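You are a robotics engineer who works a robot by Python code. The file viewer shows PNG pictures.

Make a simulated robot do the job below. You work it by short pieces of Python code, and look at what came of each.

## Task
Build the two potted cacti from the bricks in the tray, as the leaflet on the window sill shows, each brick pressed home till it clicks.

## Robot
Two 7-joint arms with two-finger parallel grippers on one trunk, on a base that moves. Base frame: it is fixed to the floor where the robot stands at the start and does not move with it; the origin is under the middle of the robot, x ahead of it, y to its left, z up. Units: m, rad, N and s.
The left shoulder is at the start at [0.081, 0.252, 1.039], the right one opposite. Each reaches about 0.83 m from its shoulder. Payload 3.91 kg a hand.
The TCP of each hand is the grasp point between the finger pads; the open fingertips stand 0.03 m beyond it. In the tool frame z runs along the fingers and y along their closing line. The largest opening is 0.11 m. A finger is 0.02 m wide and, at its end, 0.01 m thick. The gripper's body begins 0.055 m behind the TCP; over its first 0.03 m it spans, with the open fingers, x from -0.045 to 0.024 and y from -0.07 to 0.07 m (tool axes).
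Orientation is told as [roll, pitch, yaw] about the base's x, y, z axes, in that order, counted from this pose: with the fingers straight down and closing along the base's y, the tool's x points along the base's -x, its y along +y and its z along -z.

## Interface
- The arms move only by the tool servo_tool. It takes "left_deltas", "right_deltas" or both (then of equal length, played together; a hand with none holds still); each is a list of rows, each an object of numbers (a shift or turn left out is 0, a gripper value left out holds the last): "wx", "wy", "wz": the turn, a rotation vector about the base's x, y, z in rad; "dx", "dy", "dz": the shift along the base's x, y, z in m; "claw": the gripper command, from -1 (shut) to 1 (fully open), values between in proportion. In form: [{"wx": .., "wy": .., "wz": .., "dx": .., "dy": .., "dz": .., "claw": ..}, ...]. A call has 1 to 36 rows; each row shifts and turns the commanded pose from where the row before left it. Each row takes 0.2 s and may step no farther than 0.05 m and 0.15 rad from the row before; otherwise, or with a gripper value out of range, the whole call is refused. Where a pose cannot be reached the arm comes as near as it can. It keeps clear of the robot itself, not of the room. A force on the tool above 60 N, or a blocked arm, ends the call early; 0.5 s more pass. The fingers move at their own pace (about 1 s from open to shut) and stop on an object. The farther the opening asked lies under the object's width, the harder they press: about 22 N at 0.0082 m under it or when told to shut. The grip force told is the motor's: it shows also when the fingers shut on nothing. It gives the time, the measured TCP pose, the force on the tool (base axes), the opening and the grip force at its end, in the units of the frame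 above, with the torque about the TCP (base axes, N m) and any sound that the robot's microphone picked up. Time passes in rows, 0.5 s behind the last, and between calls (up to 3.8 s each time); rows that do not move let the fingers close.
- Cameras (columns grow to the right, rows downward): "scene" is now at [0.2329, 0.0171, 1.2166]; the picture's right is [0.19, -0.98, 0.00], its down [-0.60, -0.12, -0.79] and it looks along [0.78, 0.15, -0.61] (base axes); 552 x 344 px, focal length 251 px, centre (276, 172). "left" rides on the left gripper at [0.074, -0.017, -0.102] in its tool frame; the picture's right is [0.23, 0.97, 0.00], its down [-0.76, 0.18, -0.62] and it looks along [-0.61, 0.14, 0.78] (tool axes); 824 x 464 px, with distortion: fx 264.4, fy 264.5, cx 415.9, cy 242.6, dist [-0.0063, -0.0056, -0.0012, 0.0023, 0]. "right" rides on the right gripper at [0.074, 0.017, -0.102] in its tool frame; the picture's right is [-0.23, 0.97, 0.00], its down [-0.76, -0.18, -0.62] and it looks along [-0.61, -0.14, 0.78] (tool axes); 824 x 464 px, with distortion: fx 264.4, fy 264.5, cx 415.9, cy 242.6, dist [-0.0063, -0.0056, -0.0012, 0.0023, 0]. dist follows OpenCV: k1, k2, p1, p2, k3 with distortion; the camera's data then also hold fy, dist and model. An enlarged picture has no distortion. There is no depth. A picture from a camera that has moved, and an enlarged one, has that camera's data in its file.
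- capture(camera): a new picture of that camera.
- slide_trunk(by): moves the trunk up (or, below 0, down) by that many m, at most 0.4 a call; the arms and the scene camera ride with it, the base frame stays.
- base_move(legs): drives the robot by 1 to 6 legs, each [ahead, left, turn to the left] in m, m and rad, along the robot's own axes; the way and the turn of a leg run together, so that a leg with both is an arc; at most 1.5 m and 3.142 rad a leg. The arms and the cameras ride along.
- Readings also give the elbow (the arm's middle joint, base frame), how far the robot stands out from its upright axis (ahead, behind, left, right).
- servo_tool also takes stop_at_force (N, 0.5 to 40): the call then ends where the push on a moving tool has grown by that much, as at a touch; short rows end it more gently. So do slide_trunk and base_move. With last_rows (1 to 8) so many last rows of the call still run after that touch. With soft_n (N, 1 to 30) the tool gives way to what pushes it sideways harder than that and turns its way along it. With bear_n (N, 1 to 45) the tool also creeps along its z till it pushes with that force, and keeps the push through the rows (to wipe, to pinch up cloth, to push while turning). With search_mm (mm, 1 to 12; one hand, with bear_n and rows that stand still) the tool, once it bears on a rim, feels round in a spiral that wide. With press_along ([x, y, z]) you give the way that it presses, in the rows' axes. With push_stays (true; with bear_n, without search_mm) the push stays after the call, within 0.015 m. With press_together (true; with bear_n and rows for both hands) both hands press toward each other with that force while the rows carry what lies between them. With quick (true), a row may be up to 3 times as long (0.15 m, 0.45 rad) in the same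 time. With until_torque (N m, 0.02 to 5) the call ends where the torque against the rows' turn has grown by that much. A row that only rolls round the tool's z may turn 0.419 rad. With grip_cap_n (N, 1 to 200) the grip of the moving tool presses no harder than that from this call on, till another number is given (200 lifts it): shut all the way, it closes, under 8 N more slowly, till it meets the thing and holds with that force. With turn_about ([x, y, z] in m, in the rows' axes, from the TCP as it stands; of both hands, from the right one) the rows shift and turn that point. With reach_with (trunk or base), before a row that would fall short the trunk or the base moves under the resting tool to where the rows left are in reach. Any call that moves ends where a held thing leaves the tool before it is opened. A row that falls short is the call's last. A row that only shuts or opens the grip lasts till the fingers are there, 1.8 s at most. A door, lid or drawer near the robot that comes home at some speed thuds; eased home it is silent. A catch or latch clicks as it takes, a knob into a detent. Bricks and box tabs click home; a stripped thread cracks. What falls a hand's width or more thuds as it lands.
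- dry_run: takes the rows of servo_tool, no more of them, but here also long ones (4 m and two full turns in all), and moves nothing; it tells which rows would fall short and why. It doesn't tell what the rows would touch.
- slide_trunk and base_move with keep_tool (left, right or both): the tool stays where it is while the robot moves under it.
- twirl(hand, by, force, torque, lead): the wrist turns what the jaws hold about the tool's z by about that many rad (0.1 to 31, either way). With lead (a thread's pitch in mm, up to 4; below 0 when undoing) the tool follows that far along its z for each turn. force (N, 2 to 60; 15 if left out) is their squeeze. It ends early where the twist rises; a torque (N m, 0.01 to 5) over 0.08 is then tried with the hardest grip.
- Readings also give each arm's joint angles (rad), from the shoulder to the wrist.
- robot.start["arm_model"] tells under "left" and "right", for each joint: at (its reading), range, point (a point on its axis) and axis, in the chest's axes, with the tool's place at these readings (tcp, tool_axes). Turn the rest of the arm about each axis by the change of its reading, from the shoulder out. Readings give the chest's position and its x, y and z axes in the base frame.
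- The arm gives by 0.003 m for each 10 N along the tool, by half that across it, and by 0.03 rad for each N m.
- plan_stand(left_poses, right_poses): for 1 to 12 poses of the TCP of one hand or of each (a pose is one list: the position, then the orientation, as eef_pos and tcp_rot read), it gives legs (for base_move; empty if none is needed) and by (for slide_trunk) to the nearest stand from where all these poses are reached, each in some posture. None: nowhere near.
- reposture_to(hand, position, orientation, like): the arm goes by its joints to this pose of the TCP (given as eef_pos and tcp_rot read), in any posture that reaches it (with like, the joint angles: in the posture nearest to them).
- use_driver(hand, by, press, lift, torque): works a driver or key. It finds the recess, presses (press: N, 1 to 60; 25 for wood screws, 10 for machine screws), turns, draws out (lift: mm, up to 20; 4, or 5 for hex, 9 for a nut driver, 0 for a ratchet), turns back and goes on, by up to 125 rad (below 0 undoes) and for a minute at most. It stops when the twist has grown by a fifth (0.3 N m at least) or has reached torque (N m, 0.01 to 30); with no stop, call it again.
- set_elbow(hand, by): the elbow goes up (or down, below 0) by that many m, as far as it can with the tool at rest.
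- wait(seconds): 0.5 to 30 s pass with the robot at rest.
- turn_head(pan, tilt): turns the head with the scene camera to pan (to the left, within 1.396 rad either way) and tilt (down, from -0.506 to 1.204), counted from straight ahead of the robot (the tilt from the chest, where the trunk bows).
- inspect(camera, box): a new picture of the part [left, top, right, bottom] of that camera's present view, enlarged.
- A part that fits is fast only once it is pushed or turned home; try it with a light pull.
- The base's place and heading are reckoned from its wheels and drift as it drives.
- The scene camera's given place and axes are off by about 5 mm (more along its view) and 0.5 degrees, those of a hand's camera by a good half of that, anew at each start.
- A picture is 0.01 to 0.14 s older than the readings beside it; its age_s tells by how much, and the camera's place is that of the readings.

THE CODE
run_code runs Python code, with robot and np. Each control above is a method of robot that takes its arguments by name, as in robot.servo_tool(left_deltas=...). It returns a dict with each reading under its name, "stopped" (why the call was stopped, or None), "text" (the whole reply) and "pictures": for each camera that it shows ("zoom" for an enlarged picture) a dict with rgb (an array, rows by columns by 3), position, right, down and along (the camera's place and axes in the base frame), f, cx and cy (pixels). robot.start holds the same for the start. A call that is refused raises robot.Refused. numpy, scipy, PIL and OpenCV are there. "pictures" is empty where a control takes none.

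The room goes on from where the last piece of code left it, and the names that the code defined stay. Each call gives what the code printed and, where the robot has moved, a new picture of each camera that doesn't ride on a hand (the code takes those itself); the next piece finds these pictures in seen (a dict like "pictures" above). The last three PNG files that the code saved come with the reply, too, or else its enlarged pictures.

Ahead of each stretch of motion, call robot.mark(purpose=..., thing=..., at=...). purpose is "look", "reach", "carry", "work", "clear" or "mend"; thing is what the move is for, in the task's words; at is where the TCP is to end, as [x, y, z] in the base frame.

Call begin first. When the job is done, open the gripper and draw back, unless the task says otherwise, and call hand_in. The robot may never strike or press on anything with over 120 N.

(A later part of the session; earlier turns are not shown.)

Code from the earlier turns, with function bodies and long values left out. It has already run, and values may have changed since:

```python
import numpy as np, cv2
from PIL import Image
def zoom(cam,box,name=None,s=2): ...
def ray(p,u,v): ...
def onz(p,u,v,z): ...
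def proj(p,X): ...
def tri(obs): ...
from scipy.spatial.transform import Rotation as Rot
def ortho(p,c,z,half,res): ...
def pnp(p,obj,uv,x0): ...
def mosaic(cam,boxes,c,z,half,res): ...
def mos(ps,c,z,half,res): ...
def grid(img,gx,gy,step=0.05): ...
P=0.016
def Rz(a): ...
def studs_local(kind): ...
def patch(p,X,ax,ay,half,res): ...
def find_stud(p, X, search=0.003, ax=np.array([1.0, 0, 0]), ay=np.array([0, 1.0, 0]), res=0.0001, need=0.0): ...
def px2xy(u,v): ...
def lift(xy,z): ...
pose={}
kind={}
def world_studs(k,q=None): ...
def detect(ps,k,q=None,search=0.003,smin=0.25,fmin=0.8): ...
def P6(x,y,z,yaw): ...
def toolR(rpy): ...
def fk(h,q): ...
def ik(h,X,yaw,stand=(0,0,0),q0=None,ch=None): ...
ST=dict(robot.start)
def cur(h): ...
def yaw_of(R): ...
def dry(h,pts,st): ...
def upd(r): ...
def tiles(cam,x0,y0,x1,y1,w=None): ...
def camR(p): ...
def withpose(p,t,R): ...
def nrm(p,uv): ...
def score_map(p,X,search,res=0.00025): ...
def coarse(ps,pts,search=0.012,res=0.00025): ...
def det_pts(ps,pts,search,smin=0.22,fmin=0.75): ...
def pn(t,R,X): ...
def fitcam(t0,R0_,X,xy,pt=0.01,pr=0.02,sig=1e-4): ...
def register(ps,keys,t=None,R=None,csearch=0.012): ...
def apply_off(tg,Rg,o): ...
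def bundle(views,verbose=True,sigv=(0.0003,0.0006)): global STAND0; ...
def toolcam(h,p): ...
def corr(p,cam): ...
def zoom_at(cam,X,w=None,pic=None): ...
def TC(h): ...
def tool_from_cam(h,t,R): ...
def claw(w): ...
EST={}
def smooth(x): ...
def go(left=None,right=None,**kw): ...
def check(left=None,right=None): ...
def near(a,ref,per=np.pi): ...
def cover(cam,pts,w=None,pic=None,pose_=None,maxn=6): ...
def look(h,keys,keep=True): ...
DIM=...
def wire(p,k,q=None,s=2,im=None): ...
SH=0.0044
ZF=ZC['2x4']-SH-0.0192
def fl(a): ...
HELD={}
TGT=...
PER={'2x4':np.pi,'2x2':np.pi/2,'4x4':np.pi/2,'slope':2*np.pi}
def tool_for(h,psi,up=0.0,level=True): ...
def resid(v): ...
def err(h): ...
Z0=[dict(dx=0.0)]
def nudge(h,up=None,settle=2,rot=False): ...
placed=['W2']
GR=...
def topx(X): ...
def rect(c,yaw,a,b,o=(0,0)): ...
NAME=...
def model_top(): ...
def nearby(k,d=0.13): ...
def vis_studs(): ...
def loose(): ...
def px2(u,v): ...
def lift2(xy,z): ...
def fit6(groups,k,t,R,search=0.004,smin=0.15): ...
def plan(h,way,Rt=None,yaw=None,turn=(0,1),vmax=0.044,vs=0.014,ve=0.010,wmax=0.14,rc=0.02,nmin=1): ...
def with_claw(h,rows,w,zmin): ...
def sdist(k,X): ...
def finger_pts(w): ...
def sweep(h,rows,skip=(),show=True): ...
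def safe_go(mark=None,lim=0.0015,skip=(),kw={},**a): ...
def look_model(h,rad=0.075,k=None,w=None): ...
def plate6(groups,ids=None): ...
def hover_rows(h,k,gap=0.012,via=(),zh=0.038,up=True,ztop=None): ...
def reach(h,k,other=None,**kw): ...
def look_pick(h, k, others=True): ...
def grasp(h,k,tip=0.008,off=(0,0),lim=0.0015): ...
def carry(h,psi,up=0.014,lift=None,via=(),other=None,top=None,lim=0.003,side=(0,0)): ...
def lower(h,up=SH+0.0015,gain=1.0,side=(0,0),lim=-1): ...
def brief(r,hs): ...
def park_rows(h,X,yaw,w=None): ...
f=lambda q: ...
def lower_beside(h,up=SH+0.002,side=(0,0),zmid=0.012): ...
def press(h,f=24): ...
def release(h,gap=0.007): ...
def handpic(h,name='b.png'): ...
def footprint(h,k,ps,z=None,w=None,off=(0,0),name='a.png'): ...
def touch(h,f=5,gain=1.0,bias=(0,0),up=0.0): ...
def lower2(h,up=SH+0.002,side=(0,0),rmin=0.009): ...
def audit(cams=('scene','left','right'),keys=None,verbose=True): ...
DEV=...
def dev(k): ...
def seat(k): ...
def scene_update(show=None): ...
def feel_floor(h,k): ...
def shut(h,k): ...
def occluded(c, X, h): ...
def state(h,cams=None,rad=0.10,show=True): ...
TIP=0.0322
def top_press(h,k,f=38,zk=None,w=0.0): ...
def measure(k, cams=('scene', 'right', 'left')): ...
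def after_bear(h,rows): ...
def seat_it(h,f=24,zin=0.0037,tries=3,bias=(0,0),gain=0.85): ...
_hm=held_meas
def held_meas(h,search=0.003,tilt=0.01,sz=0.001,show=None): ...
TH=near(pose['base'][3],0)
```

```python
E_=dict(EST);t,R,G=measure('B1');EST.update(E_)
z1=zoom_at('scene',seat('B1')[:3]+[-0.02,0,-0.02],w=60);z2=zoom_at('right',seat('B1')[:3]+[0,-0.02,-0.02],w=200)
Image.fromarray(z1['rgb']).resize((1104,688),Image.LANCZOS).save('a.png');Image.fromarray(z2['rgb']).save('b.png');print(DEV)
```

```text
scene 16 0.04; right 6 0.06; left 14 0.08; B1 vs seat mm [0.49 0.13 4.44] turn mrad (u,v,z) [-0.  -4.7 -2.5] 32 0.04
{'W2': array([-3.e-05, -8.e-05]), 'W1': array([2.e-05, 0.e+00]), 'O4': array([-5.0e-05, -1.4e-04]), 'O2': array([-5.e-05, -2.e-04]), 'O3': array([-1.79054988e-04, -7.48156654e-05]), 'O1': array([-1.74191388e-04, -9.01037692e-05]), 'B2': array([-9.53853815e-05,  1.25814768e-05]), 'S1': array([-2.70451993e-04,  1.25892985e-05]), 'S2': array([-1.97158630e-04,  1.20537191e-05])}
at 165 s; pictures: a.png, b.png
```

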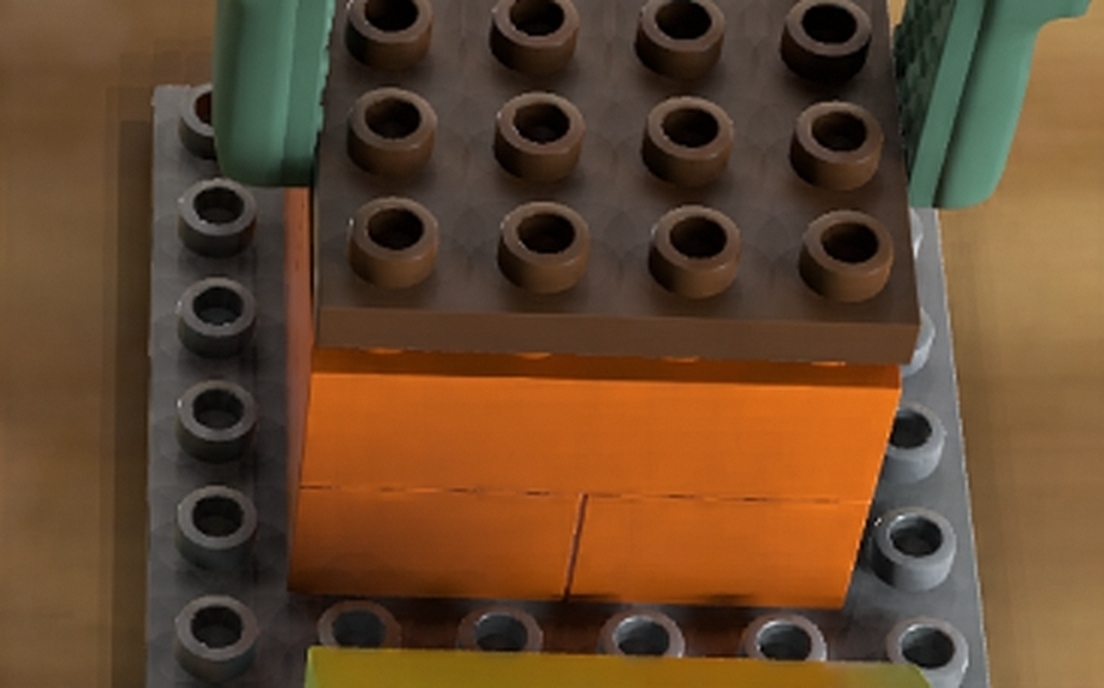

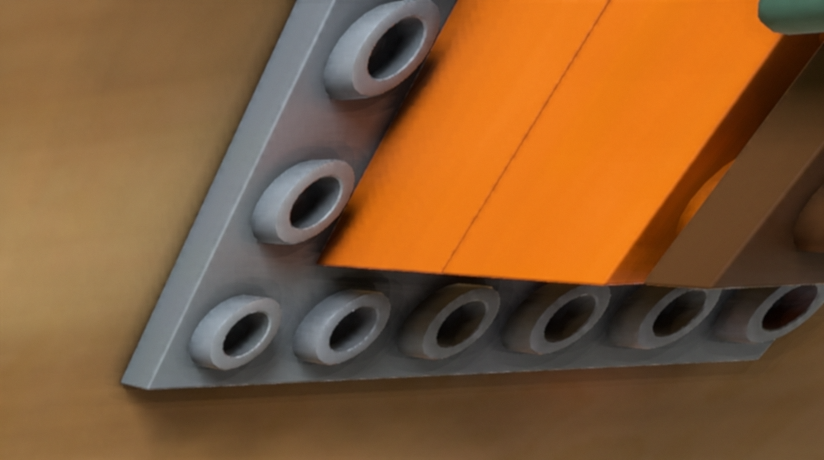

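```python
touch('left',f=8,gain=1.0,up=0.0003,bias=(-0.00045,0));e=state('left')
```

```text
brick vs seat (u,v,z) mm [0.09 0.17 4.06] tilt [-0.0014 -0.0011] yaw err -0.0018
t=167.0 | stopped=stopped in row 5 (left hand): the force on the tool changed by as much as was asked; the commanded pose now li | left pos [0.7727, 0.023, 0.8465] rot [0.0, 0.007, 0.157] F [0.4, -0.1, 0.2] T [-0.01, -0.06, -0.01] w 0.0628 g 21.9
held B1 n 16 err 0.11 t mm [-0.19  0.11 21.98] rpy [-1.5000e-03  1.4100e-02  3.1398e+00] change [-0.   0.   0.1  0.1 -0.3  0. ]
views [('left', 14, 0), ('scene', 12, 16)] med 0.045 dt [ 0.06 -0.04 -0.12] minus expected [ 1.08 -0.21  0.49] rot vs given [-0.8  5.3  4.9]
brick vs seat (u,v,z) mm [-0.13 -0.04  3.35] tilt [-0.0014  0.0018] yaw err 0.0024
at 167 s; pictures: scene, a.png
```

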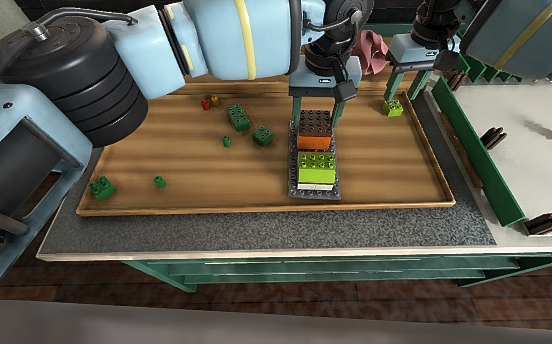

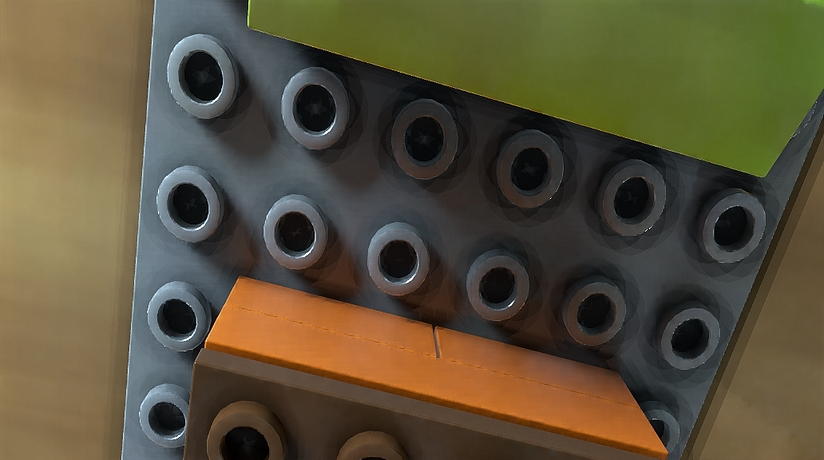

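```python
press('left',15);e=state('left')
def top_press(h,k):
    H=HELD[h];p,R=EST[h];c=p+R@H['t'];s=seat(k)
    robot.mark(purpose='work',thing=NAME[k],at=fl(np.r_[s[:2],s[2]+TIP]))
    HELD.pop(h);pose[k]=np.r_[c,s[3]]
    up=c[2]+TIP+0.005-p[2];d=s[:2]-p[:2]
    go(**{h:[dict(claw=claw(ST[h+'_width']+0.007)),dict(dz=up*0.5),dict(dz=up*0.5,dx=float(d[0]),dy=float(d[1]))]+Z0*2+[dict(claw=-1.0)]})
    go(**{h:[dict(dz=-0.003)]*4},stop_at_force=4)
    r=go(**{h:Z0*9},bear_n=45);return 'click' in r['text']
if e[2]<0.0032:
    ok=top_press('left','B1');print(ok);t,R,G=measure('B1')
    z1=zoom_at('scene',seat('B1')[:3]+[-0.02,0,-0.02],w=60);Image.fromarray(z1['rgb']).resize((1104,688),Image.LANCZOS).save('a.png')
```

```text
t=168.3 | stopped=stopped in row 4 (left hand): the force on the tool changed by as much as was asked; the commanded pose now li | left pos [0.7724, 0.0229, 0.8463] rot [0.0, 0.007, 0.157] F [-0.1, -0.2, 1.1] T [0.01, -0.11, 0.02] w 0.0628 g 22.0
held B1 n 16 err 0.11 t mm [-0.18  0.11 21.97] rpy [-1.8000e-03  1.4000e-02  3.1398e+00] change [-0.1  0.   0.1 -0.3  0.1  0. ]
views [('left', 14, 0), ('scene', 12, 16)] med 0.039 dt [ 0.05 -0.04 -0.11] minus expected [ 1.36 -0.09  0.49] rot vs given [-1.1  5.2  5.1]
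brick vs seat (u,v,z) mm [-0.12 -0.06  3.15] tilt [-0.0016  0.0021] yaw err 0.0026
t=170.4 | stopped=None | left pos [0.772, 0.0221, 0.8622] rot [0.0, 0.007, 0.157] F [-0.7, 0.2, -1.0] T [0.02, 0.01, 0.03] w 0.0 g 17.7
t=171.8 | stopped=stopped in row 4 (left hand): the force on the tool changed by as much as was asked; the commanded pose now li | left pos [0.7736, 0.0235, 0.8575] rot [0.0, 0.007, 0.157] F [-0.2, -0.2, 1.0] T [-0.02, 0.02, 0.0] w 0.0 g 17.1
t=173.7 | stopped=None | left pos [0.7731, 0.022, 0.8543] rot [-0.002, -0.005, 0.157] F [-1.4, 3.7, 43.9] T [0.16, 0.12, -0.04] w 0.0 g 17.4 | heard: click
True
scene 18 0.03; right 7 0.06; left 18 0.07; B1 vs seat mm [ 0.44 -0.09  0.51] turn mrad (u,v,z) [0.2 2.7 2.6] 22 0.033
at 174 s; pictures: scene, a.png
```

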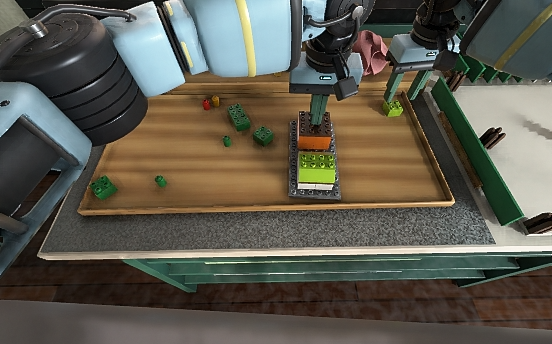

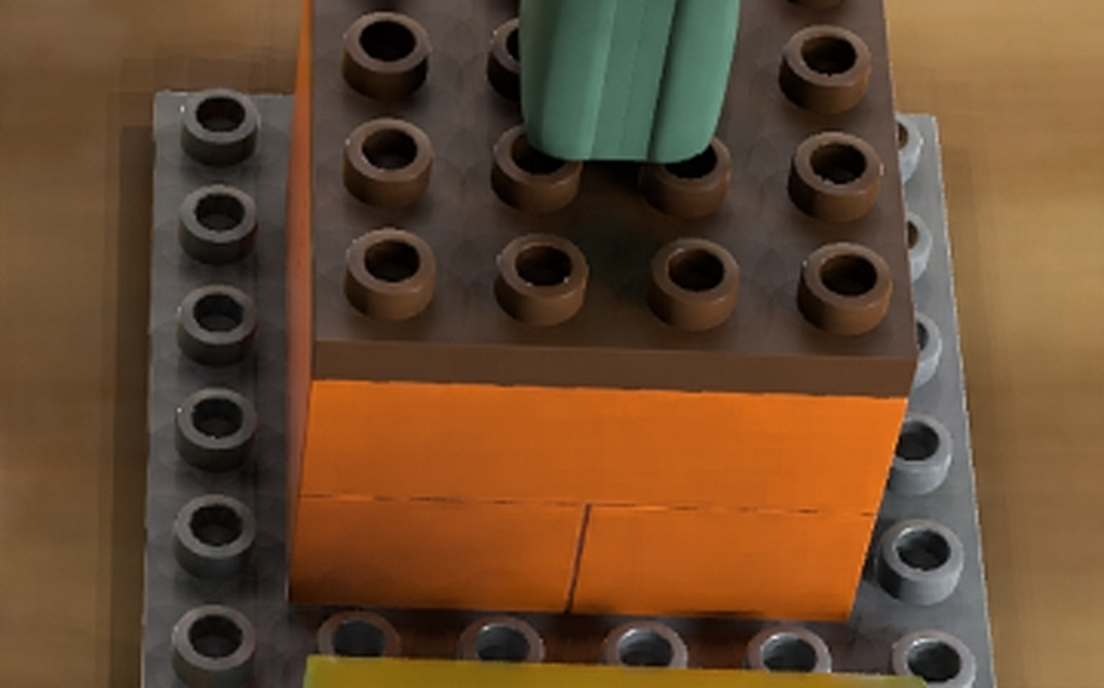

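```python
def seat(k):
    u,v,lv,q=TGT[k];b=pose['base']
    return np.r_[b[:3]+Rz(b[3])@np.array([(u-5.5)*P,(v-2.5)*P,lv+DIM[kind[k]][2]]),b[3]+q*np.pi/2]
for k in TGT: DEV[k]=np.zeros(2)
placed.append('B1')
for k in placed: pose[k]=seat(k)
h='left';GR['Gc']=(near(pose['Gc'][3],-0.5,np.pi/2),0.032);print(GR['Gc'])
for psi in(GR['Gc'][0],GR['Gc'][0]+np.pi/2):
    GR['Gc']=(psi,0.032);pre,rows=after_bear(h,hover_rows(h,'Gc',via=[np.r_[pose['Gc'][:2],model_top()+0.03+0.02]]))
    rows2=rows+[dict(dz=-0.016),dict(dz=-0.0145)]
    print(psi,sweep(h,rows2),robot.dry_run(left_deltas=pre+rows2)['text'])
```

```text
(np.float64(-0.5086715218637647), 0.032)
left 11 rows; clearance mm [('B1', np.float64(5.9), 0), ('Gc', np.float64(6.0), 9), ('G8', np.float64(12.1), 9), ('O3', np.float64(12.3), 0)]
-0.5086715218637647 0.005906576198305591 every row is in reach
left 12 rows; clearance mm [('Gc', np.float64(6.0), 10), ('B1', np.float64(6.1), 0), ('O3', np.float64(12.5), 0), ('O1', np.float64(12.5), 0)]
1.0621248049311318 0.005999999999999655 every row is in reach
at 174 s; pictures: scene
```

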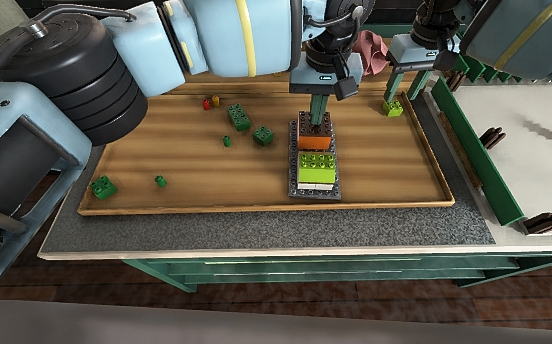

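```python
robot.mark(purpose='reach',thing=NAME['Gc'],at=fl(np.r_[pose['Gc'][:2],ZF+0.0395]))
go(left=pre+rows)
scene_update();ps=look_pick('left','Gc')
BIAS={'left':0.0005,'right':0.0004}
def hc(h):
    H=HELD[h];a,A=TC(h);d=a-H['t'];return H['t']+d/np.linalg.norm(d)*BIAS[h]*(kind[H['k']]!='1x1')
def err(h):
    H=HELD[h];k=H['k'];p,R=EST[h];s=seat(k);c=p+R@hc(h);Rb=R@H['R']
    e=Rz(pose['base'][3]).T@(c-s[:3]);rp=Rot.from_matrix(Rb).as_euler('xyz')
    dy=0 if kind[k]=='1x1' else near(rp[2]-s[3],0,PER[kind[k]])
    print('brick vs seat (u,v,z) mm',np.round(e*1e3,2),'tilt',np.round(rp[:2],4),'yaw err',round(dy,4));return e,dy
def lower2(h,up=SH+0.002,side=(0,0),rmin=0.012,gain=0.85):
    H=HELD[h];p,Rt=tool_for(h,yaw_of(EST[h][1]),up);p0,Rs=EST[h]
    w=Rot.from_matrix(Rt@Rs.T).as_rotvec()
    if kind[H['k']]=='1x1': w=w*0
    w=np.r_[w[:2]*(np.linalg.norm(w[:2])>rmin*1.3),w[2]*(abs(w[2])>0.007)];Rt=Rot.from_rotvec(w).as_matrix()@Rs
    a,b,c=DIM[kind[H['k']]];bot=hc(h)+H['R']@[0,0,-SH-c/2]
    p=seat(H['k'])[:3]+[0,0,up-SH-c/2]-Rt@bot+Rz(pose['base'][3])@[side[0],side[1],0]
    d=p-p0;n=np.linalg.norm(d[:2]);d[:2]*=(n-min(n,0.002)*(1-gain))/max(n,1e-9)
    rows=[dict(dx=float(d[0]*f),dy=float(d[1]*f),dz=float(d[2]*g),wx=float(w[0]*f),wy=float(w[1]*f),wz=float(w[2]*f)) for f,g in((0.6,0.2),(0.4,0.35),(0,0.45))]
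    return go(**{h:rows+Z0})
def seat_it(h,f=24,zin=0.0039,bias=(0,0),gain=0.85,ft=5):
    for i in range(2):
        touch(h,f=ft,bias=bias,up=0.0003 if i else -0.0003,gain=gain);e=state(h)
        if e[2]<zin:
            ok=press(h,f);e=state(h);print('CLICK' if ok else 'NO CLICK');return ok
        if np.abs(e[:2]-bias).max()<0.0003: break
    print('NOT ENTERED');return False
grasp('left','Gc',tip=0.0095);held_meas('left')
TH=near(pose['base'][3],0)
carry('left',TH,up=0.013,top=seat('B1')[2],lift=seat('B1')[2]+0.04+0.012,lim=0.004)
e=state('left');handpic('left')
```

```text
t=176.3 | stopped=None | left pos [0.7542, 0.127, 0.8308] rot [0.003, 0.011, 1.055] F [-0.6, 0.5, 0.0] T [0.01, -0.02, -0.01] w 0.0437 g 0.0
scene on loose 22 med 0.05 vs given [ 0.5  0.8 -0.6] ; plate moved mm/mrad [-0.65 -0.8   0.   -6.6 ] dz 0.19 n 49 {'S1': (4, [-0.02, 0.01]), 'S2': (4, [0.02, -0.01]), 'B1': (16, [0.01, -0.03])}
n 7 4 med 0.06 piece moved [ 0.  -0.   0.  -2.2] res 0.06 tool minus expected [ 0.56 -0.72  0.08] minus reading [ 0.56 -0.72  0.08]
left 4 rows; clearance mm [('Gc', np.float64(5.2), 0), ('base', np.float64(31.2), 1), ('G8', np.float64(37.3), 1), ('Rg2', np.float64(40.1), 1)]
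t=177.5 | stopped=None | left pos [0.752, 0.1271, 0.8052] rot [-0.002, 0.003, 1.055] F [-0.3, -0.1, -0.3] T [-0.02, -0.03, -0.03] w 0.0306 g 21.8
held Gc n 4 err 0.05 t mm [-0.53  0.1  15.88] rpy [-5.8000e-03  7.0000e-04  1.5666e+00] change [-0.5  0.1 -0.1  0.7 -5.8  4.1]
left 11 rows; clearance mm [('B1', np.float64(8.6), 9), ('O1', np.float64(15.0), 9), ('O3', np.float64(15.0), 9), ('G8', np.float64(27.4), 0)]
t=180.0 | stopped=None | left pos [0.772, 0.02, 0.8718] rot [0.003, 0.009, 0.157] F [-0.3, 0.5, -0.1] T [-0.01, -0.02, 0.02] w 0.0306 g 22.3
held Gc n 4 err 0.07 t mm [-0.76  0.07 16.02] rpy [-1.3400e-02 -8.0000e-04  1.5722e+00] change [-0.2 -0.   0.1 -1.5 -7.6 -5.5]
views [('left', 24, 0), ('scene', 20, 4)] med 0.036 dt [-0.01  0.    0.01] minus expected [-0.79 -0.71  0.78] rot vs given [-4.4  1.4  0.6]
brick vs seat (u,v,z) mm [ 0.96  0.67 14.06] tilt [-0.004  -0.0012] yaw err 0.0072
at 180 s; pictures: scene, a.png, b.png
```

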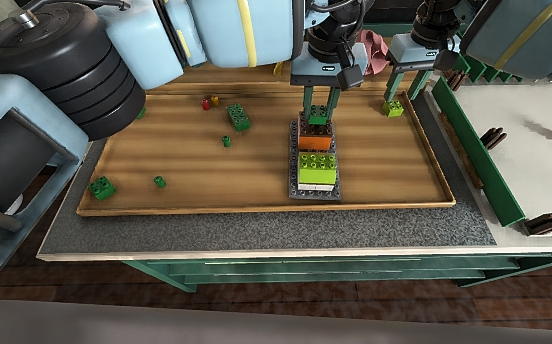

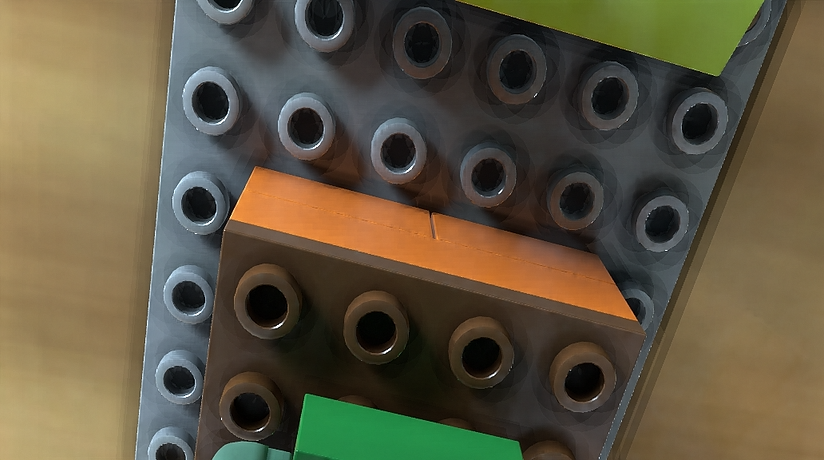

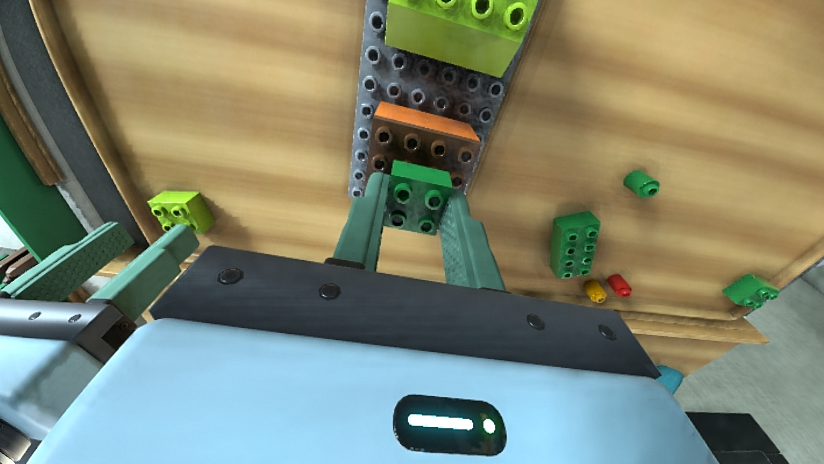

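```python
lower2('left');e=state('left')
ok=seat_it('left',f=17,ft=4) if np.abs(e[:2]).max()<0.0025 else None
```

```text
t=181.1 | stopped=None | left pos [0.7718, 0.0217, 0.8633] rot [0.002, 0.007, 0.15] F [0.0, -0.3, 0.4] T [-0.01, 0.01, 0.03] w 0.0306 g 22.0
held Gc n 4 err 0.06 t mm [-0.83  0.08 16.14] rpy [-1.8900e-02 -1.4000e-03  1.5723e+00] change [-0.1  0.   0.1 -0.6 -5.5 -0.1]
views [('left', 22, 0), ('scene', 20, 4)] med 0.033 dt [ 0.03 -0.02 -0.04] minus expected [-0.11  0.15 -0.21] rot vs given [-0.4  1.5  1.2]
brick vs seat (u,v,z) mm [ 0.24 -0.07  6.13] tilt [-0.0099 -0.0034] yaw err -0.0006
brick vs seat (u,v,z) mm [ 0.24 -0.07  6.13] tilt [-0.0099 -0.0034] yaw err -0.0006
t=182.7 | stopped=stopped in row 5 (left hand): the force on the tool changed by as much as was asked; the commanded pose now li | left pos [0.7715, 0.0223, 0.8606] rot [0.002, 0.007, 0.15] F [-0.4, 0.0, 1.3] T [-0.03, 0.0, -0.03] w 0.0306 g 21.6
held Gc n 4 err 0.05 t mm [-0.9   0.1  16.26] rpy [-0.023  -0.0023  1.5722] change [-0.1  0.   0.2 -0.8 -4.   0.1]
views [('left', 22, 0), ('scene', 20, 4)] med 0.033 dt [ 0.02 -0.02 -0.04] minus expected [ 0.88 -0.88 -0.38] rot vs given [0.  1.5 3.3]
brick vs seat (u,v,z) mm [-0.08  0.03  3.21] tilt [-0.014  -0.0044] yaw err 0.0027
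t=184.3 | stopped=stopped in row 5 (left hand): the force on the tool changed by as much as was asked; the commanded pose now li | left pos [0.7716, 0.0216, 0.8572] rot [-0.003, 0.003, 0.149] F [1.4, -0.5, 2.9] T [0.01, 0.01, -0.02] w 0.0306 g 21.8 | heard: click
held Gc n 4 err 0.05 t mm [-0.91  0.1  16.28] rpy [-0.0258 -0.0031  1.5723] change [-0.   0.   0.1 -0.9 -2.9 -0.1]
views [('left', 20, 0), ('scene', 18, 4)] med 0.032 dt [ 0.04 -0.02 -0.08] minus expected [ 0.69  0.01 -0.11] rot vs given [0.6 1.8 3.9]
brick vs seat (u,v,z) mm [-0.06 -0.1   0.11] tilt [-0.0202 -0.0009] yaw err 0.003
CLICK
at 184 s; pictures: scene, a.png
```

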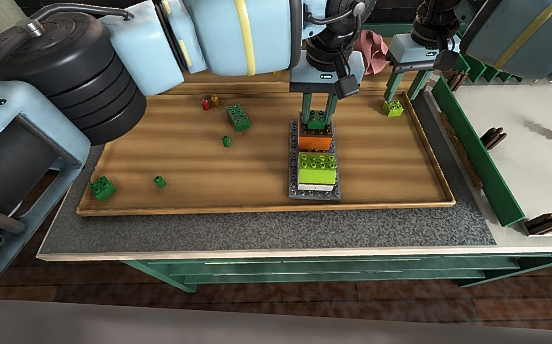

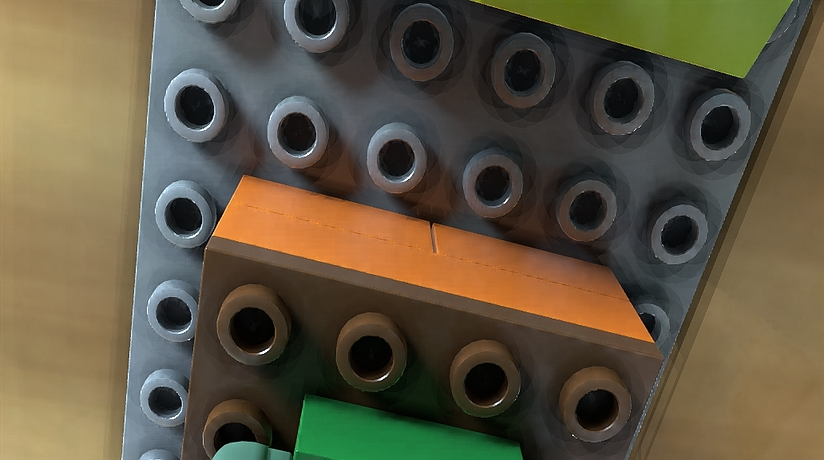

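```python
def held_meas(h,search=0.003,tilt=0.01,sz=0.001,show=None):
    H=HELD[h];kd=kind[H['k']]
    if kd in('slope','2x2'):
        H.setdefault('R0',H['R'].copy());H['R']=H['R0'].copy();tilt=0.002 if kd=='slope' else 0.004
    return _hm(h,search,tilt,sz,show)
release('left')
ps=look_pick('right','Li')
k='Li';h='right';psi=GR[k][0];tgt=np.r_[pose[k][:2],ZF+0.03+0.008];p0=EST[h][0]
rr=plan(h,[np.r_[tgt[:2],p0[2]-0.01],tgt],yaw=psi,turn=(0,0.5),rc=0.004)+Z0+[dict(claw=-1.0)]
rl=hover_rows('left','G8',via=[np.r_[pose['G8'][:2],model_top()+0.03+0.02]])
safe_go(mark=('reach',NAME[k],tgt),left=rl,right=rr)
p,R=EST[h];HELD[h]=dict(k=k,t=R.T@(pose[k][:3]-p)*[1,0,1],R=R.T@Rz(pose[k][3]))
scene_update();held_meas('right');handpic('right')
```

```text
t=184.9 | stopped=None | left pos [0.7719, 0.0225, 0.857] rot [0.004, 0.009, 0.149] F [0.3, -0.6, 0.1] T [0.02, 0.01, -0.01] w 0.0387 g 0.0
n 4 4 med 0.02 piece moved [-0.   0.   0.   0.7] res 0.02 tool minus expected [-1.35 -0.87  1.67] minus reading [-0.69 -0.41  0.11]
left 10 rows; clearance mm [('Gc', np.float64(3.3), 0), ('B1', np.float64(9.2), 0), ('O1', np.float64(15.6), 0), ('O3', np.float64(15.7), 0)]
right 5 rows; clearance mm [('Li', np.float64(5.3), 1), ('O4', np.float64(113.4), 2)]
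t=187.2 | stopped=None | left pos [0.7978, 0.1936, 0.8328] rot [0.003, 0.005, 0.633] F [-0.4, 0.0, -0.1] T [0.0, 0.01, 0.0] w 0.0435 g 0.1 | right pos [0.8948, -0.1497, 0.8056] rot [-0.003, 0.002, 0.346] F [-1.0, -0.6, -0.6] T [0.0, -0.01, 0.0] w 0.0306 g 21.9
scene on loose 20 med 0.05 vs given [ 0.7  0.9 -0.7] ; plate moved mm/mrad [-0.64  0.47  0.   -4.09] dz 0.07 n 47 {'S1': (4, [-0.01, 0.0]), 'S2': (4, [-0.02, 0.01]), 'B1': (10, [-0.0, -0.02]), 'Gc': (4, [0.02, -0.05])}
held Li n 4 err 0.14 t mm [-1.5  -0.26 15.43] rpy [-7.0000e-04  3.5000e-03 -3.1383e+00] change [-1.5 -0.3  0.9 -0.7 -3.5 -3.3]
at 187 s; pictures: scene, b.png
```

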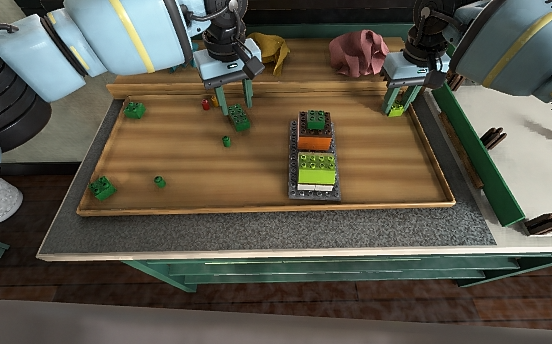

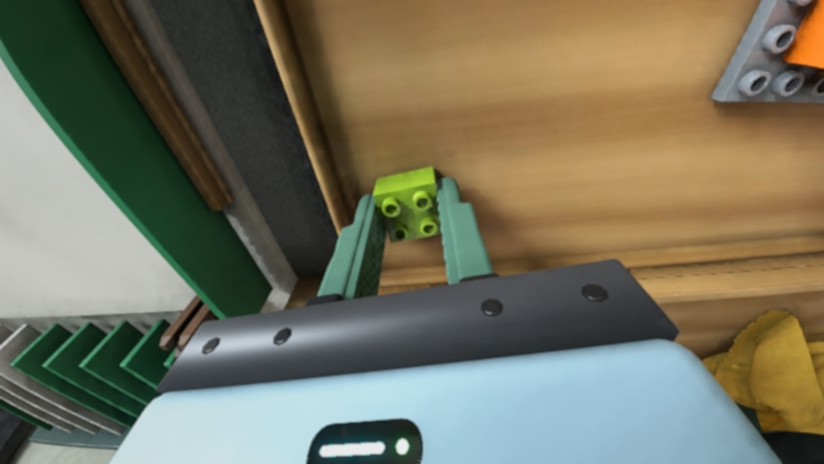

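```python
TH=near(pose['base'][3],0)
carry('right',TH,up=0.013,top=seat('S1')[2],via=[np.array([0.72,-0.085,seat('S1')[2]+0.04+0.02])],lim=0.004)
e=state('right');handpic('right')
if np.abs(e[:2]).max()<0.005:
    lower2('right');e=state('right')
    ok=seat_it('right',f=17,ft=4) if np.abs(e[:2]).max()<0.0025 else None
```

```text
right 12 rows; clearance mm [('S1', np.float64(8.6), 10), ('S2', np.float64(8.6), 10), ('B2', np.float64(27.8), 10), ('W2', np.float64(34.2), 10)]
t=189.9 | stopped=None | right pos [0.6767, 0.0095, 0.8717] rot [0.004, 0.003, 0.15] F [-0.6, -0.7, -0.3] T [-0.01, -0.04, -0.01] w 0.0306 g 22.1
held Li n 4 err 0.1 t mm [-1.55 -0.22 15.37] rpy [-2.2000e-03  3.5000e-03 -3.1378e+00] change [-0.1  0.  -0.1 -2.2 -3.5 -3.8]
views [('right', 14, 0), ('scene', 17, 3)] med 0.035 dt [-0.    0.    0.01] minus expected [0.94 1.37 1.26] rot vs given [-3.1 -1.5 -1.8]
brick vs seat (u,v,z) mm [-1.   -1.35 14.64] tilt [-0.0033  0.0015] yaw err 0.003
t=190.8 | stopped=None | right pos [0.6754, 0.0075, 0.862] rot [0.003, 0.003, 0.15] F [-0.9, -0.3, 0.3] T [0.01, 0.02, -0.01] w 0.0306 g 21.7
held Li n 4 err 0.1 t mm [-1.57 -0.23 15.42] rpy [-2.1000e-03  3.6000e-03 -3.1377e+00] change [-0.  -0.   0.  -2.1 -3.6 -3.9]
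views [('right', 10, 0), ('scene', 15, 2)] med 0.028 dt [ 0.   -0.   -0.01] minus expected [-0.76 -0.11 -1.6 ] rot vs given [-1.1  0.9  0. ]
brick vs seat (u,v,z) mm [ 0.69 -0.15  4.77] tilt [-0.0025 -0.0026] yaw err 0.0041
brick vs seat (u,v,z) mm [ 0.69 -0.15  4.77] tilt [-0.0025 -0.0026] yaw err 0.0041
t=192.2 | stopped=stopped in row 4 (right hand): the force on the tool changed by as much as was asked; the commanded pose now l | right pos [0.6774, 0.007, 0.8592] rot [0.003, 0.003, 0.15] F [0.6, 0.3, -0.9] T [0.0, -0.01, -0.01] w 0.0306 g 22.0
held Li n 4 err 0.1 t mm [-1.56 -0.23 15.41] rpy [-2.1000e-03  3.6000e-03 -3.1379e+00] change [ 0.   0.  -0.  -2.1 -3.6 -3.7]
views [('right', 13, 0), ('scene', 15, 2)] med 0.028 dt [-0.   -0.    0.01] minus expected [-1.67  0.69  0.33] rot vs given [-0.9 -1.6 -0.3]
brick vs seat (u,v,z) mm [ 0.13 -0.09  3.23] tilt [-0.0026  0.0018] yaw err 0.0044
t=193.8 | stopped=stopped in row 5 (right hand): the force on the tool changed by as much as was asked; the commanded pose now l | right pos [0.6762, 0.0064, 0.8562] rot [0.004, 0.003, 0.15] F [0.5, 0.1, 0.2] T [0.01, 0.0, 0.01] w 0.0306 g 21.7 | heard: click
held Li n 4 err 0.09 t mm [-1.54 -0.18 15.31] rpy [-1.4000e-03  4.0000e-03 -3.1367e+00] change [ 0.   0.  -0.1 -1.4 -4.  -4.9]
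views [('right', 11, 0), ('scene', 14, 2)] med 0.033 dt [-0. -0.  0.] minus expected [-0.41  1.33  0.16] rot vs given [-1.1 -0.3  1. ]
brick vs seat (u,v,z) mm [ 0.09 -0.18  0.17] tilt [-0.0022  0.0015] yaw err 0.0061
CLICK
at 194 s; pictures: scene, b.png, a.png
```

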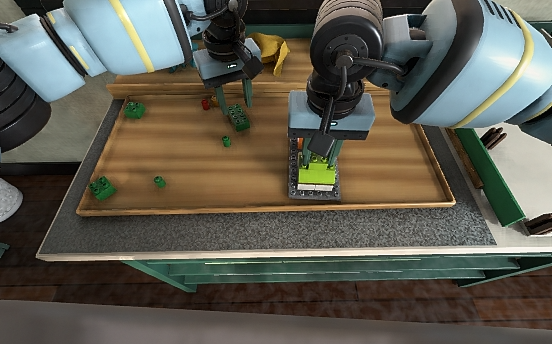

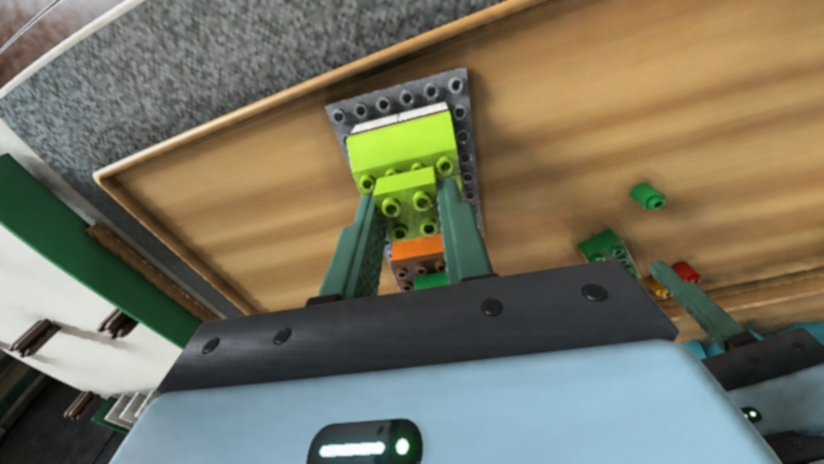

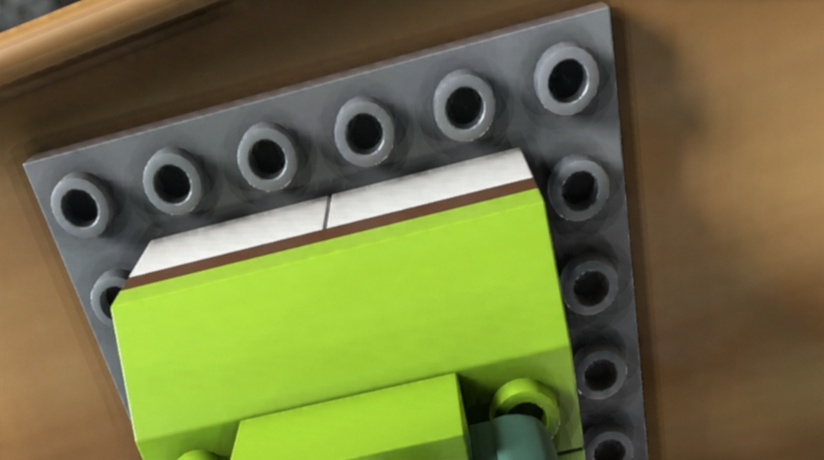

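```python
release('right')
ps=look_pick('left','G8')
k='G8';h='left';psi=GR[k][0];tgt=np.r_[pose[k][:2],ZF+0.03+0.0075];p0=EST[h][0]
rl=plan(h,[np.r_[tgt[:2],p0[2]-0.01],tgt],yaw=psi,turn=(0,0.5),rc=0.004)+Z0+[dict(claw=-1.0)]
rr=park_rows('right',[0.81,-0.215,0.96],0.45)
safe_go(mark=('reach',NAME[k],tgt),left=rl,right=rr)
p,R=EST[h];HELD[h]=dict(k=k,t=R.T@(pose[k][:3]-p)*[1,0,1],R=R.T@Rz(pose[k][3]))
scene_update();held_meas('left');handpic('right')
```

```text
t=194.4 | stopped=None | right pos [0.6754, 0.0077, 0.8566] rot [0.004, 0.003, 0.15] F [-0.4, 0.9, 1.0] T [0.01, 0.04, 0.0] w 0.0385 g 0.0
n 10 8 med 0.04 piece moved [-0.  -0.   0.   0.5] res 0.05 tool minus expected [ 1.69 -0.14 -0.81] minus reading [ 0.63 -0.23  0.44]
left 4 rows; clearance mm [('G8', np.float64(5.6), 0), ('Rg2', np.float64(40.1), 1), ('Ry', np.float64(54.3), 0), ('Rr', np.float64(56.7), 0)]
right 10 rows; clearance mm [('Li', np.float64(2.9), 0), ('S1', np.float64(8.7), 0), ('S2', np.float64(8.7), 0), ('B2', np.float64(27.9), 0)]
t=196.8 | stopped=None | left pos [0.7967, 0.1948, 0.8051] rot [-0.001, -0.003, 0.639] F [-0.4, -0.1, 0.1] T [-0.03, -0.03, -0.04] w 0.0305 g 21.7 | right pos [0.8112, -0.2163, 0.9596] rot [0.004, 0.002, 0.448] F [0.3, -0.6, -0.7] T [-0.03, -0.01, -0.01] w 0.0385 g 0.0
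plate moved mm/mrad [-0.14 -0.23  0.   -0.2 ] dz 0.18 n 44 {'S1': (2, [-0.1, -0.02]), 'S2': (2, [-0.07, -0.0]), 'B1': (10, [0.06, -0.02]), 'Gc': (4, [0.06, -0.04]), 'Li': (4, [-0.06, 0.01])}
held G8 n 8 err 0.06 t mm [ 0.85  0.09 14.72] rpy [-2.0000e-04  5.8000e-03  3.1399e+00] change [ 0.9  0.1  0.7 -0.2 -5.8  1.7]
at 197 s; pictures: scene, b.png
```

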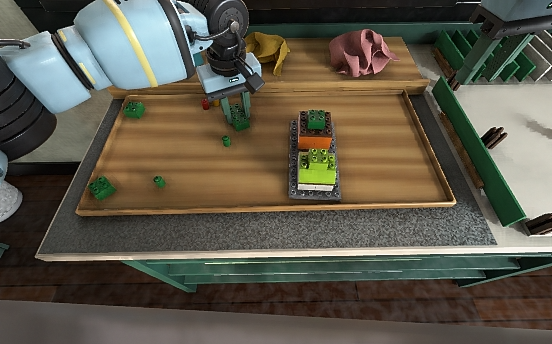

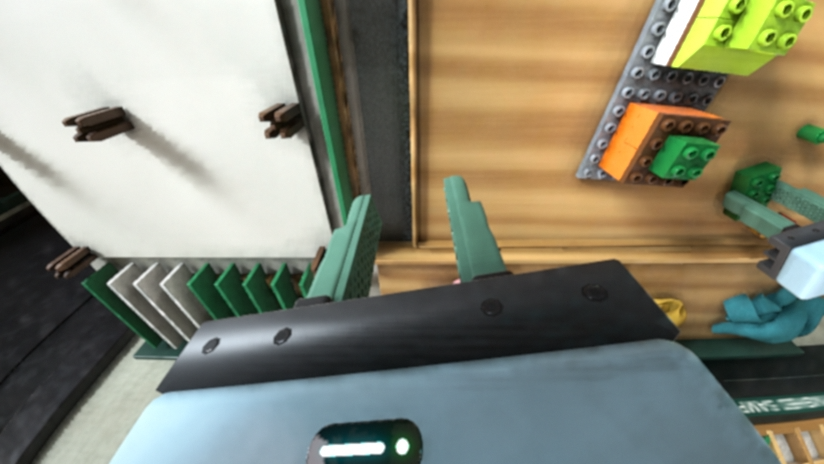

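```python
TH=near(pose['base'][3],0)
carry('left',TH,up=0.013,top=seat('Gc')[2],lift=seat('Gc')[2]+0.04+0.005,lim=0.004)
e=state('left',cams=['left','scene','right']);handpic('left')
if np.abs(e[:2]).max()<0.005:
    lower2('left');e=state('left')
    ok=seat_it('left',f=17,ft=4) if np.abs(e[:2]).max()<0.0025 else None
```

```text
left 10 rows; clearance mm [('Gc', np.float64(8.6), 8), ('B1', np.float64(27.8), 8), ('Rg2', np.float64(30.4), 0), ('O1', np.float64(34.2), 8)]
t=199.0 | stopped=None | left pos [0.7742, 0.0242, 0.8877] rot [0.0, 0.007, 0.154] F [0.2, -0.3, 0.4] T [0.01, 0.0, 0.03] w 0.0305 g 22.1
held G8 n 8 err 0.08 t mm [ 0.68  0.11 14.92] rpy [-0.0051  0.0076 -3.1409] change [-0.2  0.   0.2 -4.9 -1.9 -2.5]
views [('left', 20, 0), ('scene', 22, 8), ('right', 32, 5)] med 0.044 dt [ 0.17 -0.03 -0.24] minus expected [-0.31  2.85  0.49] rot vs given [-2.1 -2.2  0.5]
brick vs seat (u,v,z) mm [ 0.18 -2.77 13.96] tilt [-0.0037 -0.001 ] yaw err 0.0072
t=199.9 | stopped=None | left pos [0.7741, 0.0205, 0.8799] rot [-0.001, 0.009, 0.144] F [0.0, -0.1, -0.5] T [0.02, -0.01, 0.02] w 0.0305 g 22.6
held G8 n 8 err 0.1 t mm [ 0.69  0.1  14.92] rpy [-0.0062  0.0081 -3.1408] change [-0.2  0.   0.2 -1.1 -0.4 -0.1]
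views [('left', 19, 0), ('scene', 20, 8)] med 0.047 dt [ 0.08 -0.03 -0.2 ] minus expected [-0.08 -1.48 -0.08] rot vs given [-0.9  1.2 -0.4]
brick vs seat (u,v,z) mm [0.24 1.18 6.29] tilt [-0.0068 -0.0017] yaw err -0.0014
brick vs seat (u,v,z) mm [0.24 1.18 6.29] tilt [-0.0068 -0.0017] yaw err -0.0014
t=201.3 | stopped=stopped in row 4 (left hand): the force on the tool changed by as much as was asked; the commanded pose now li | left pos [0.7732, 0.0211, 0.8782] rot [-0.001, 0.007, 0.144] F [0.1, -0.2, 0.5] T [0.01, -0.01, -0.01] w 0.0305 g 22.0
held G8 n 8 err 0.1 t mm [ 0.7   0.1  14.91] rpy [-0.0061  0.0079 -3.1407] change [-0.1  0.   0.2  0.1  0.2 -0.1]
views [('left', 19, 0), ('scene', 20, 8)] med 0.038 dt [ 0.01 -0.01 -0.03] minus expected [-0.01  0.73 -0.07] rot vs given [-0.8  2.1  3.4]
brick vs seat (u,v,z) mm [-0.11 -0.06  3.28] tilt [-0.0058 -0.0008] yaw err 0.0017
t=202.9 | stopped=stopped in row 5 (left hand): the force on the tool changed by as much as was asked; the commanded pose now li | left pos [0.7735, 0.0205, 0.8747] rot [-0.001, 0.005, 0.146] F [1.9, 0.6, 3.3] T [0.01, -0.06, 0.02] w 0.0305 g 21.9 | heard: click
held G8 n 8 err 0.09 t mm [ 0.71  0.1  14.9 ] rpy [-0.0075  0.0088 -3.1406] change [-0.   0.   0.  -1.3 -0.9 -0.1]
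views [('left', 18, 0), ('scene', 20, 8)] med 0.045 dt [ 0.01 -0.01 -0.03] minus expected [-0.33  1.31  0.46] rot vs given [-1.4  2.1  4.5]
brick vs seat (u,v,z) mm [-0.12 -0.04  0.31] tilt [-0.0065  0.0025] yaw err 0.0025
CLICK
at 203 s; pictures: scene, b.png, a.png
```

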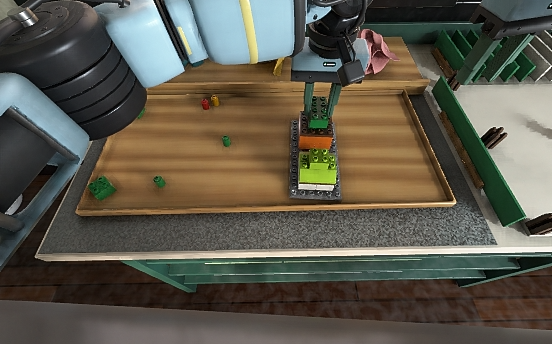

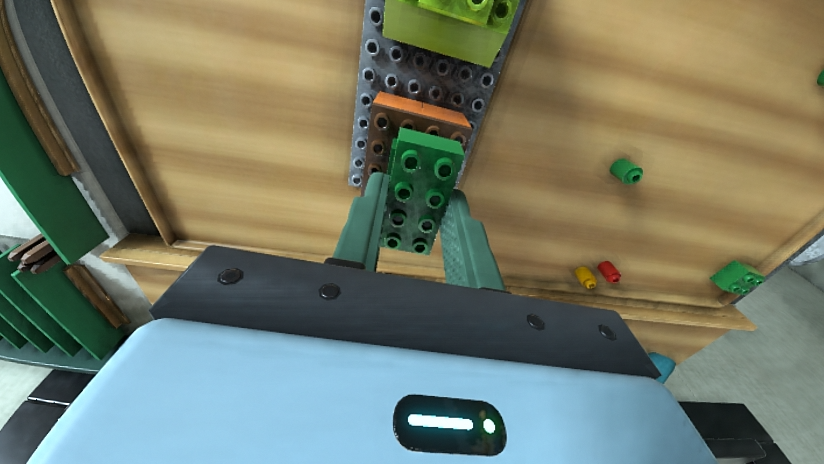

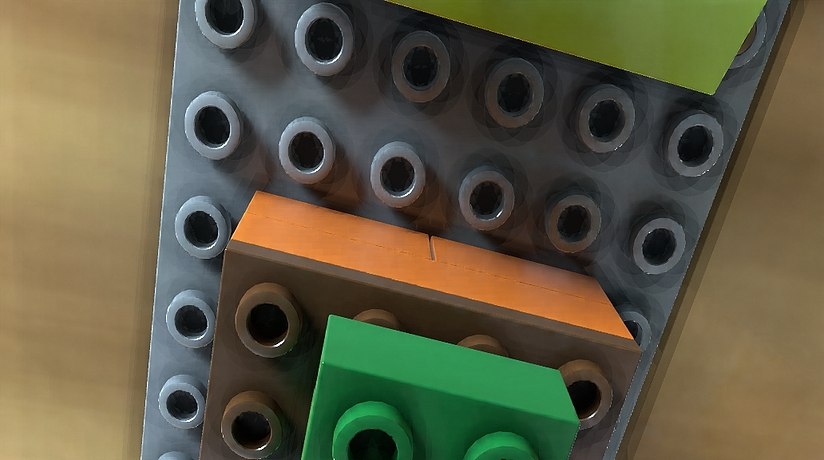

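```python
release('left')
GR['Ry']=(-0.28,0.016)
reach('left','Ry',gap=0.012,via=[np.array([0.80,0.19,model_top()+0.03+0.02])]);scene_update()
def look_round(h,k):
    # camera pose: given pose, shifted so the nearby studs fit; then the piece from this view
    ps=look_pick(h,k);return ps
ps=look_pick('left','Ry');handpic('left')
ex=[withpose(zoom('left',[280,60,560,230]),ps[0]['position'],camR(ps[0]))]
footprint('left','Ry',ex,z=ZF+0.0192,off=(-0.003,0))
```

```text
t=203.6 | stopped=None | left pos [0.7735, 0.0205, 0.8745] rot [-0.001, 0.005, 0.146] F [0.1, -0.3, 0.1] T [-0.01, -0.02, 0.0] w 0.0385 g 0.2
left 11 rows; clearance mm [('G8', np.float64(3.2), 0), ('Gc', np.float64(9.0), 0), ('Rr', np.float64(14.8), 9), ('Ry', np.float64(15.7), 9)]
t=206.2 | stopped=None | left pos [0.8375, 0.2622, 0.8323] rot [-0.003, -0.002, -0.28] F [0.0, 0.3, 0.9] T [0.02, -0.01, -0.05] w 0.0274 g 0.0
plate moved mm/mrad [ 0.41 -1.34  0.   -3.69] dz 0.44 n 44 {'S1': (2, [-0.11, -0.02]), 'S2': (2, [-0.03, -0.02]), 'B1': (6, [0.06, -0.0]), 'Li': (4, [-0.02, -0.0]), 'G8': (8, [-0.07, -0.02])}
n 2 1 med 0.07 piece moved [0.1 0.  0.  0. ] res 0.0 tool minus expected [-0.16 -0.04  0.01] minus reading [-0.64 -0.74  2.26]
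at 206 s; pictures: scene, b.png, a.png
```

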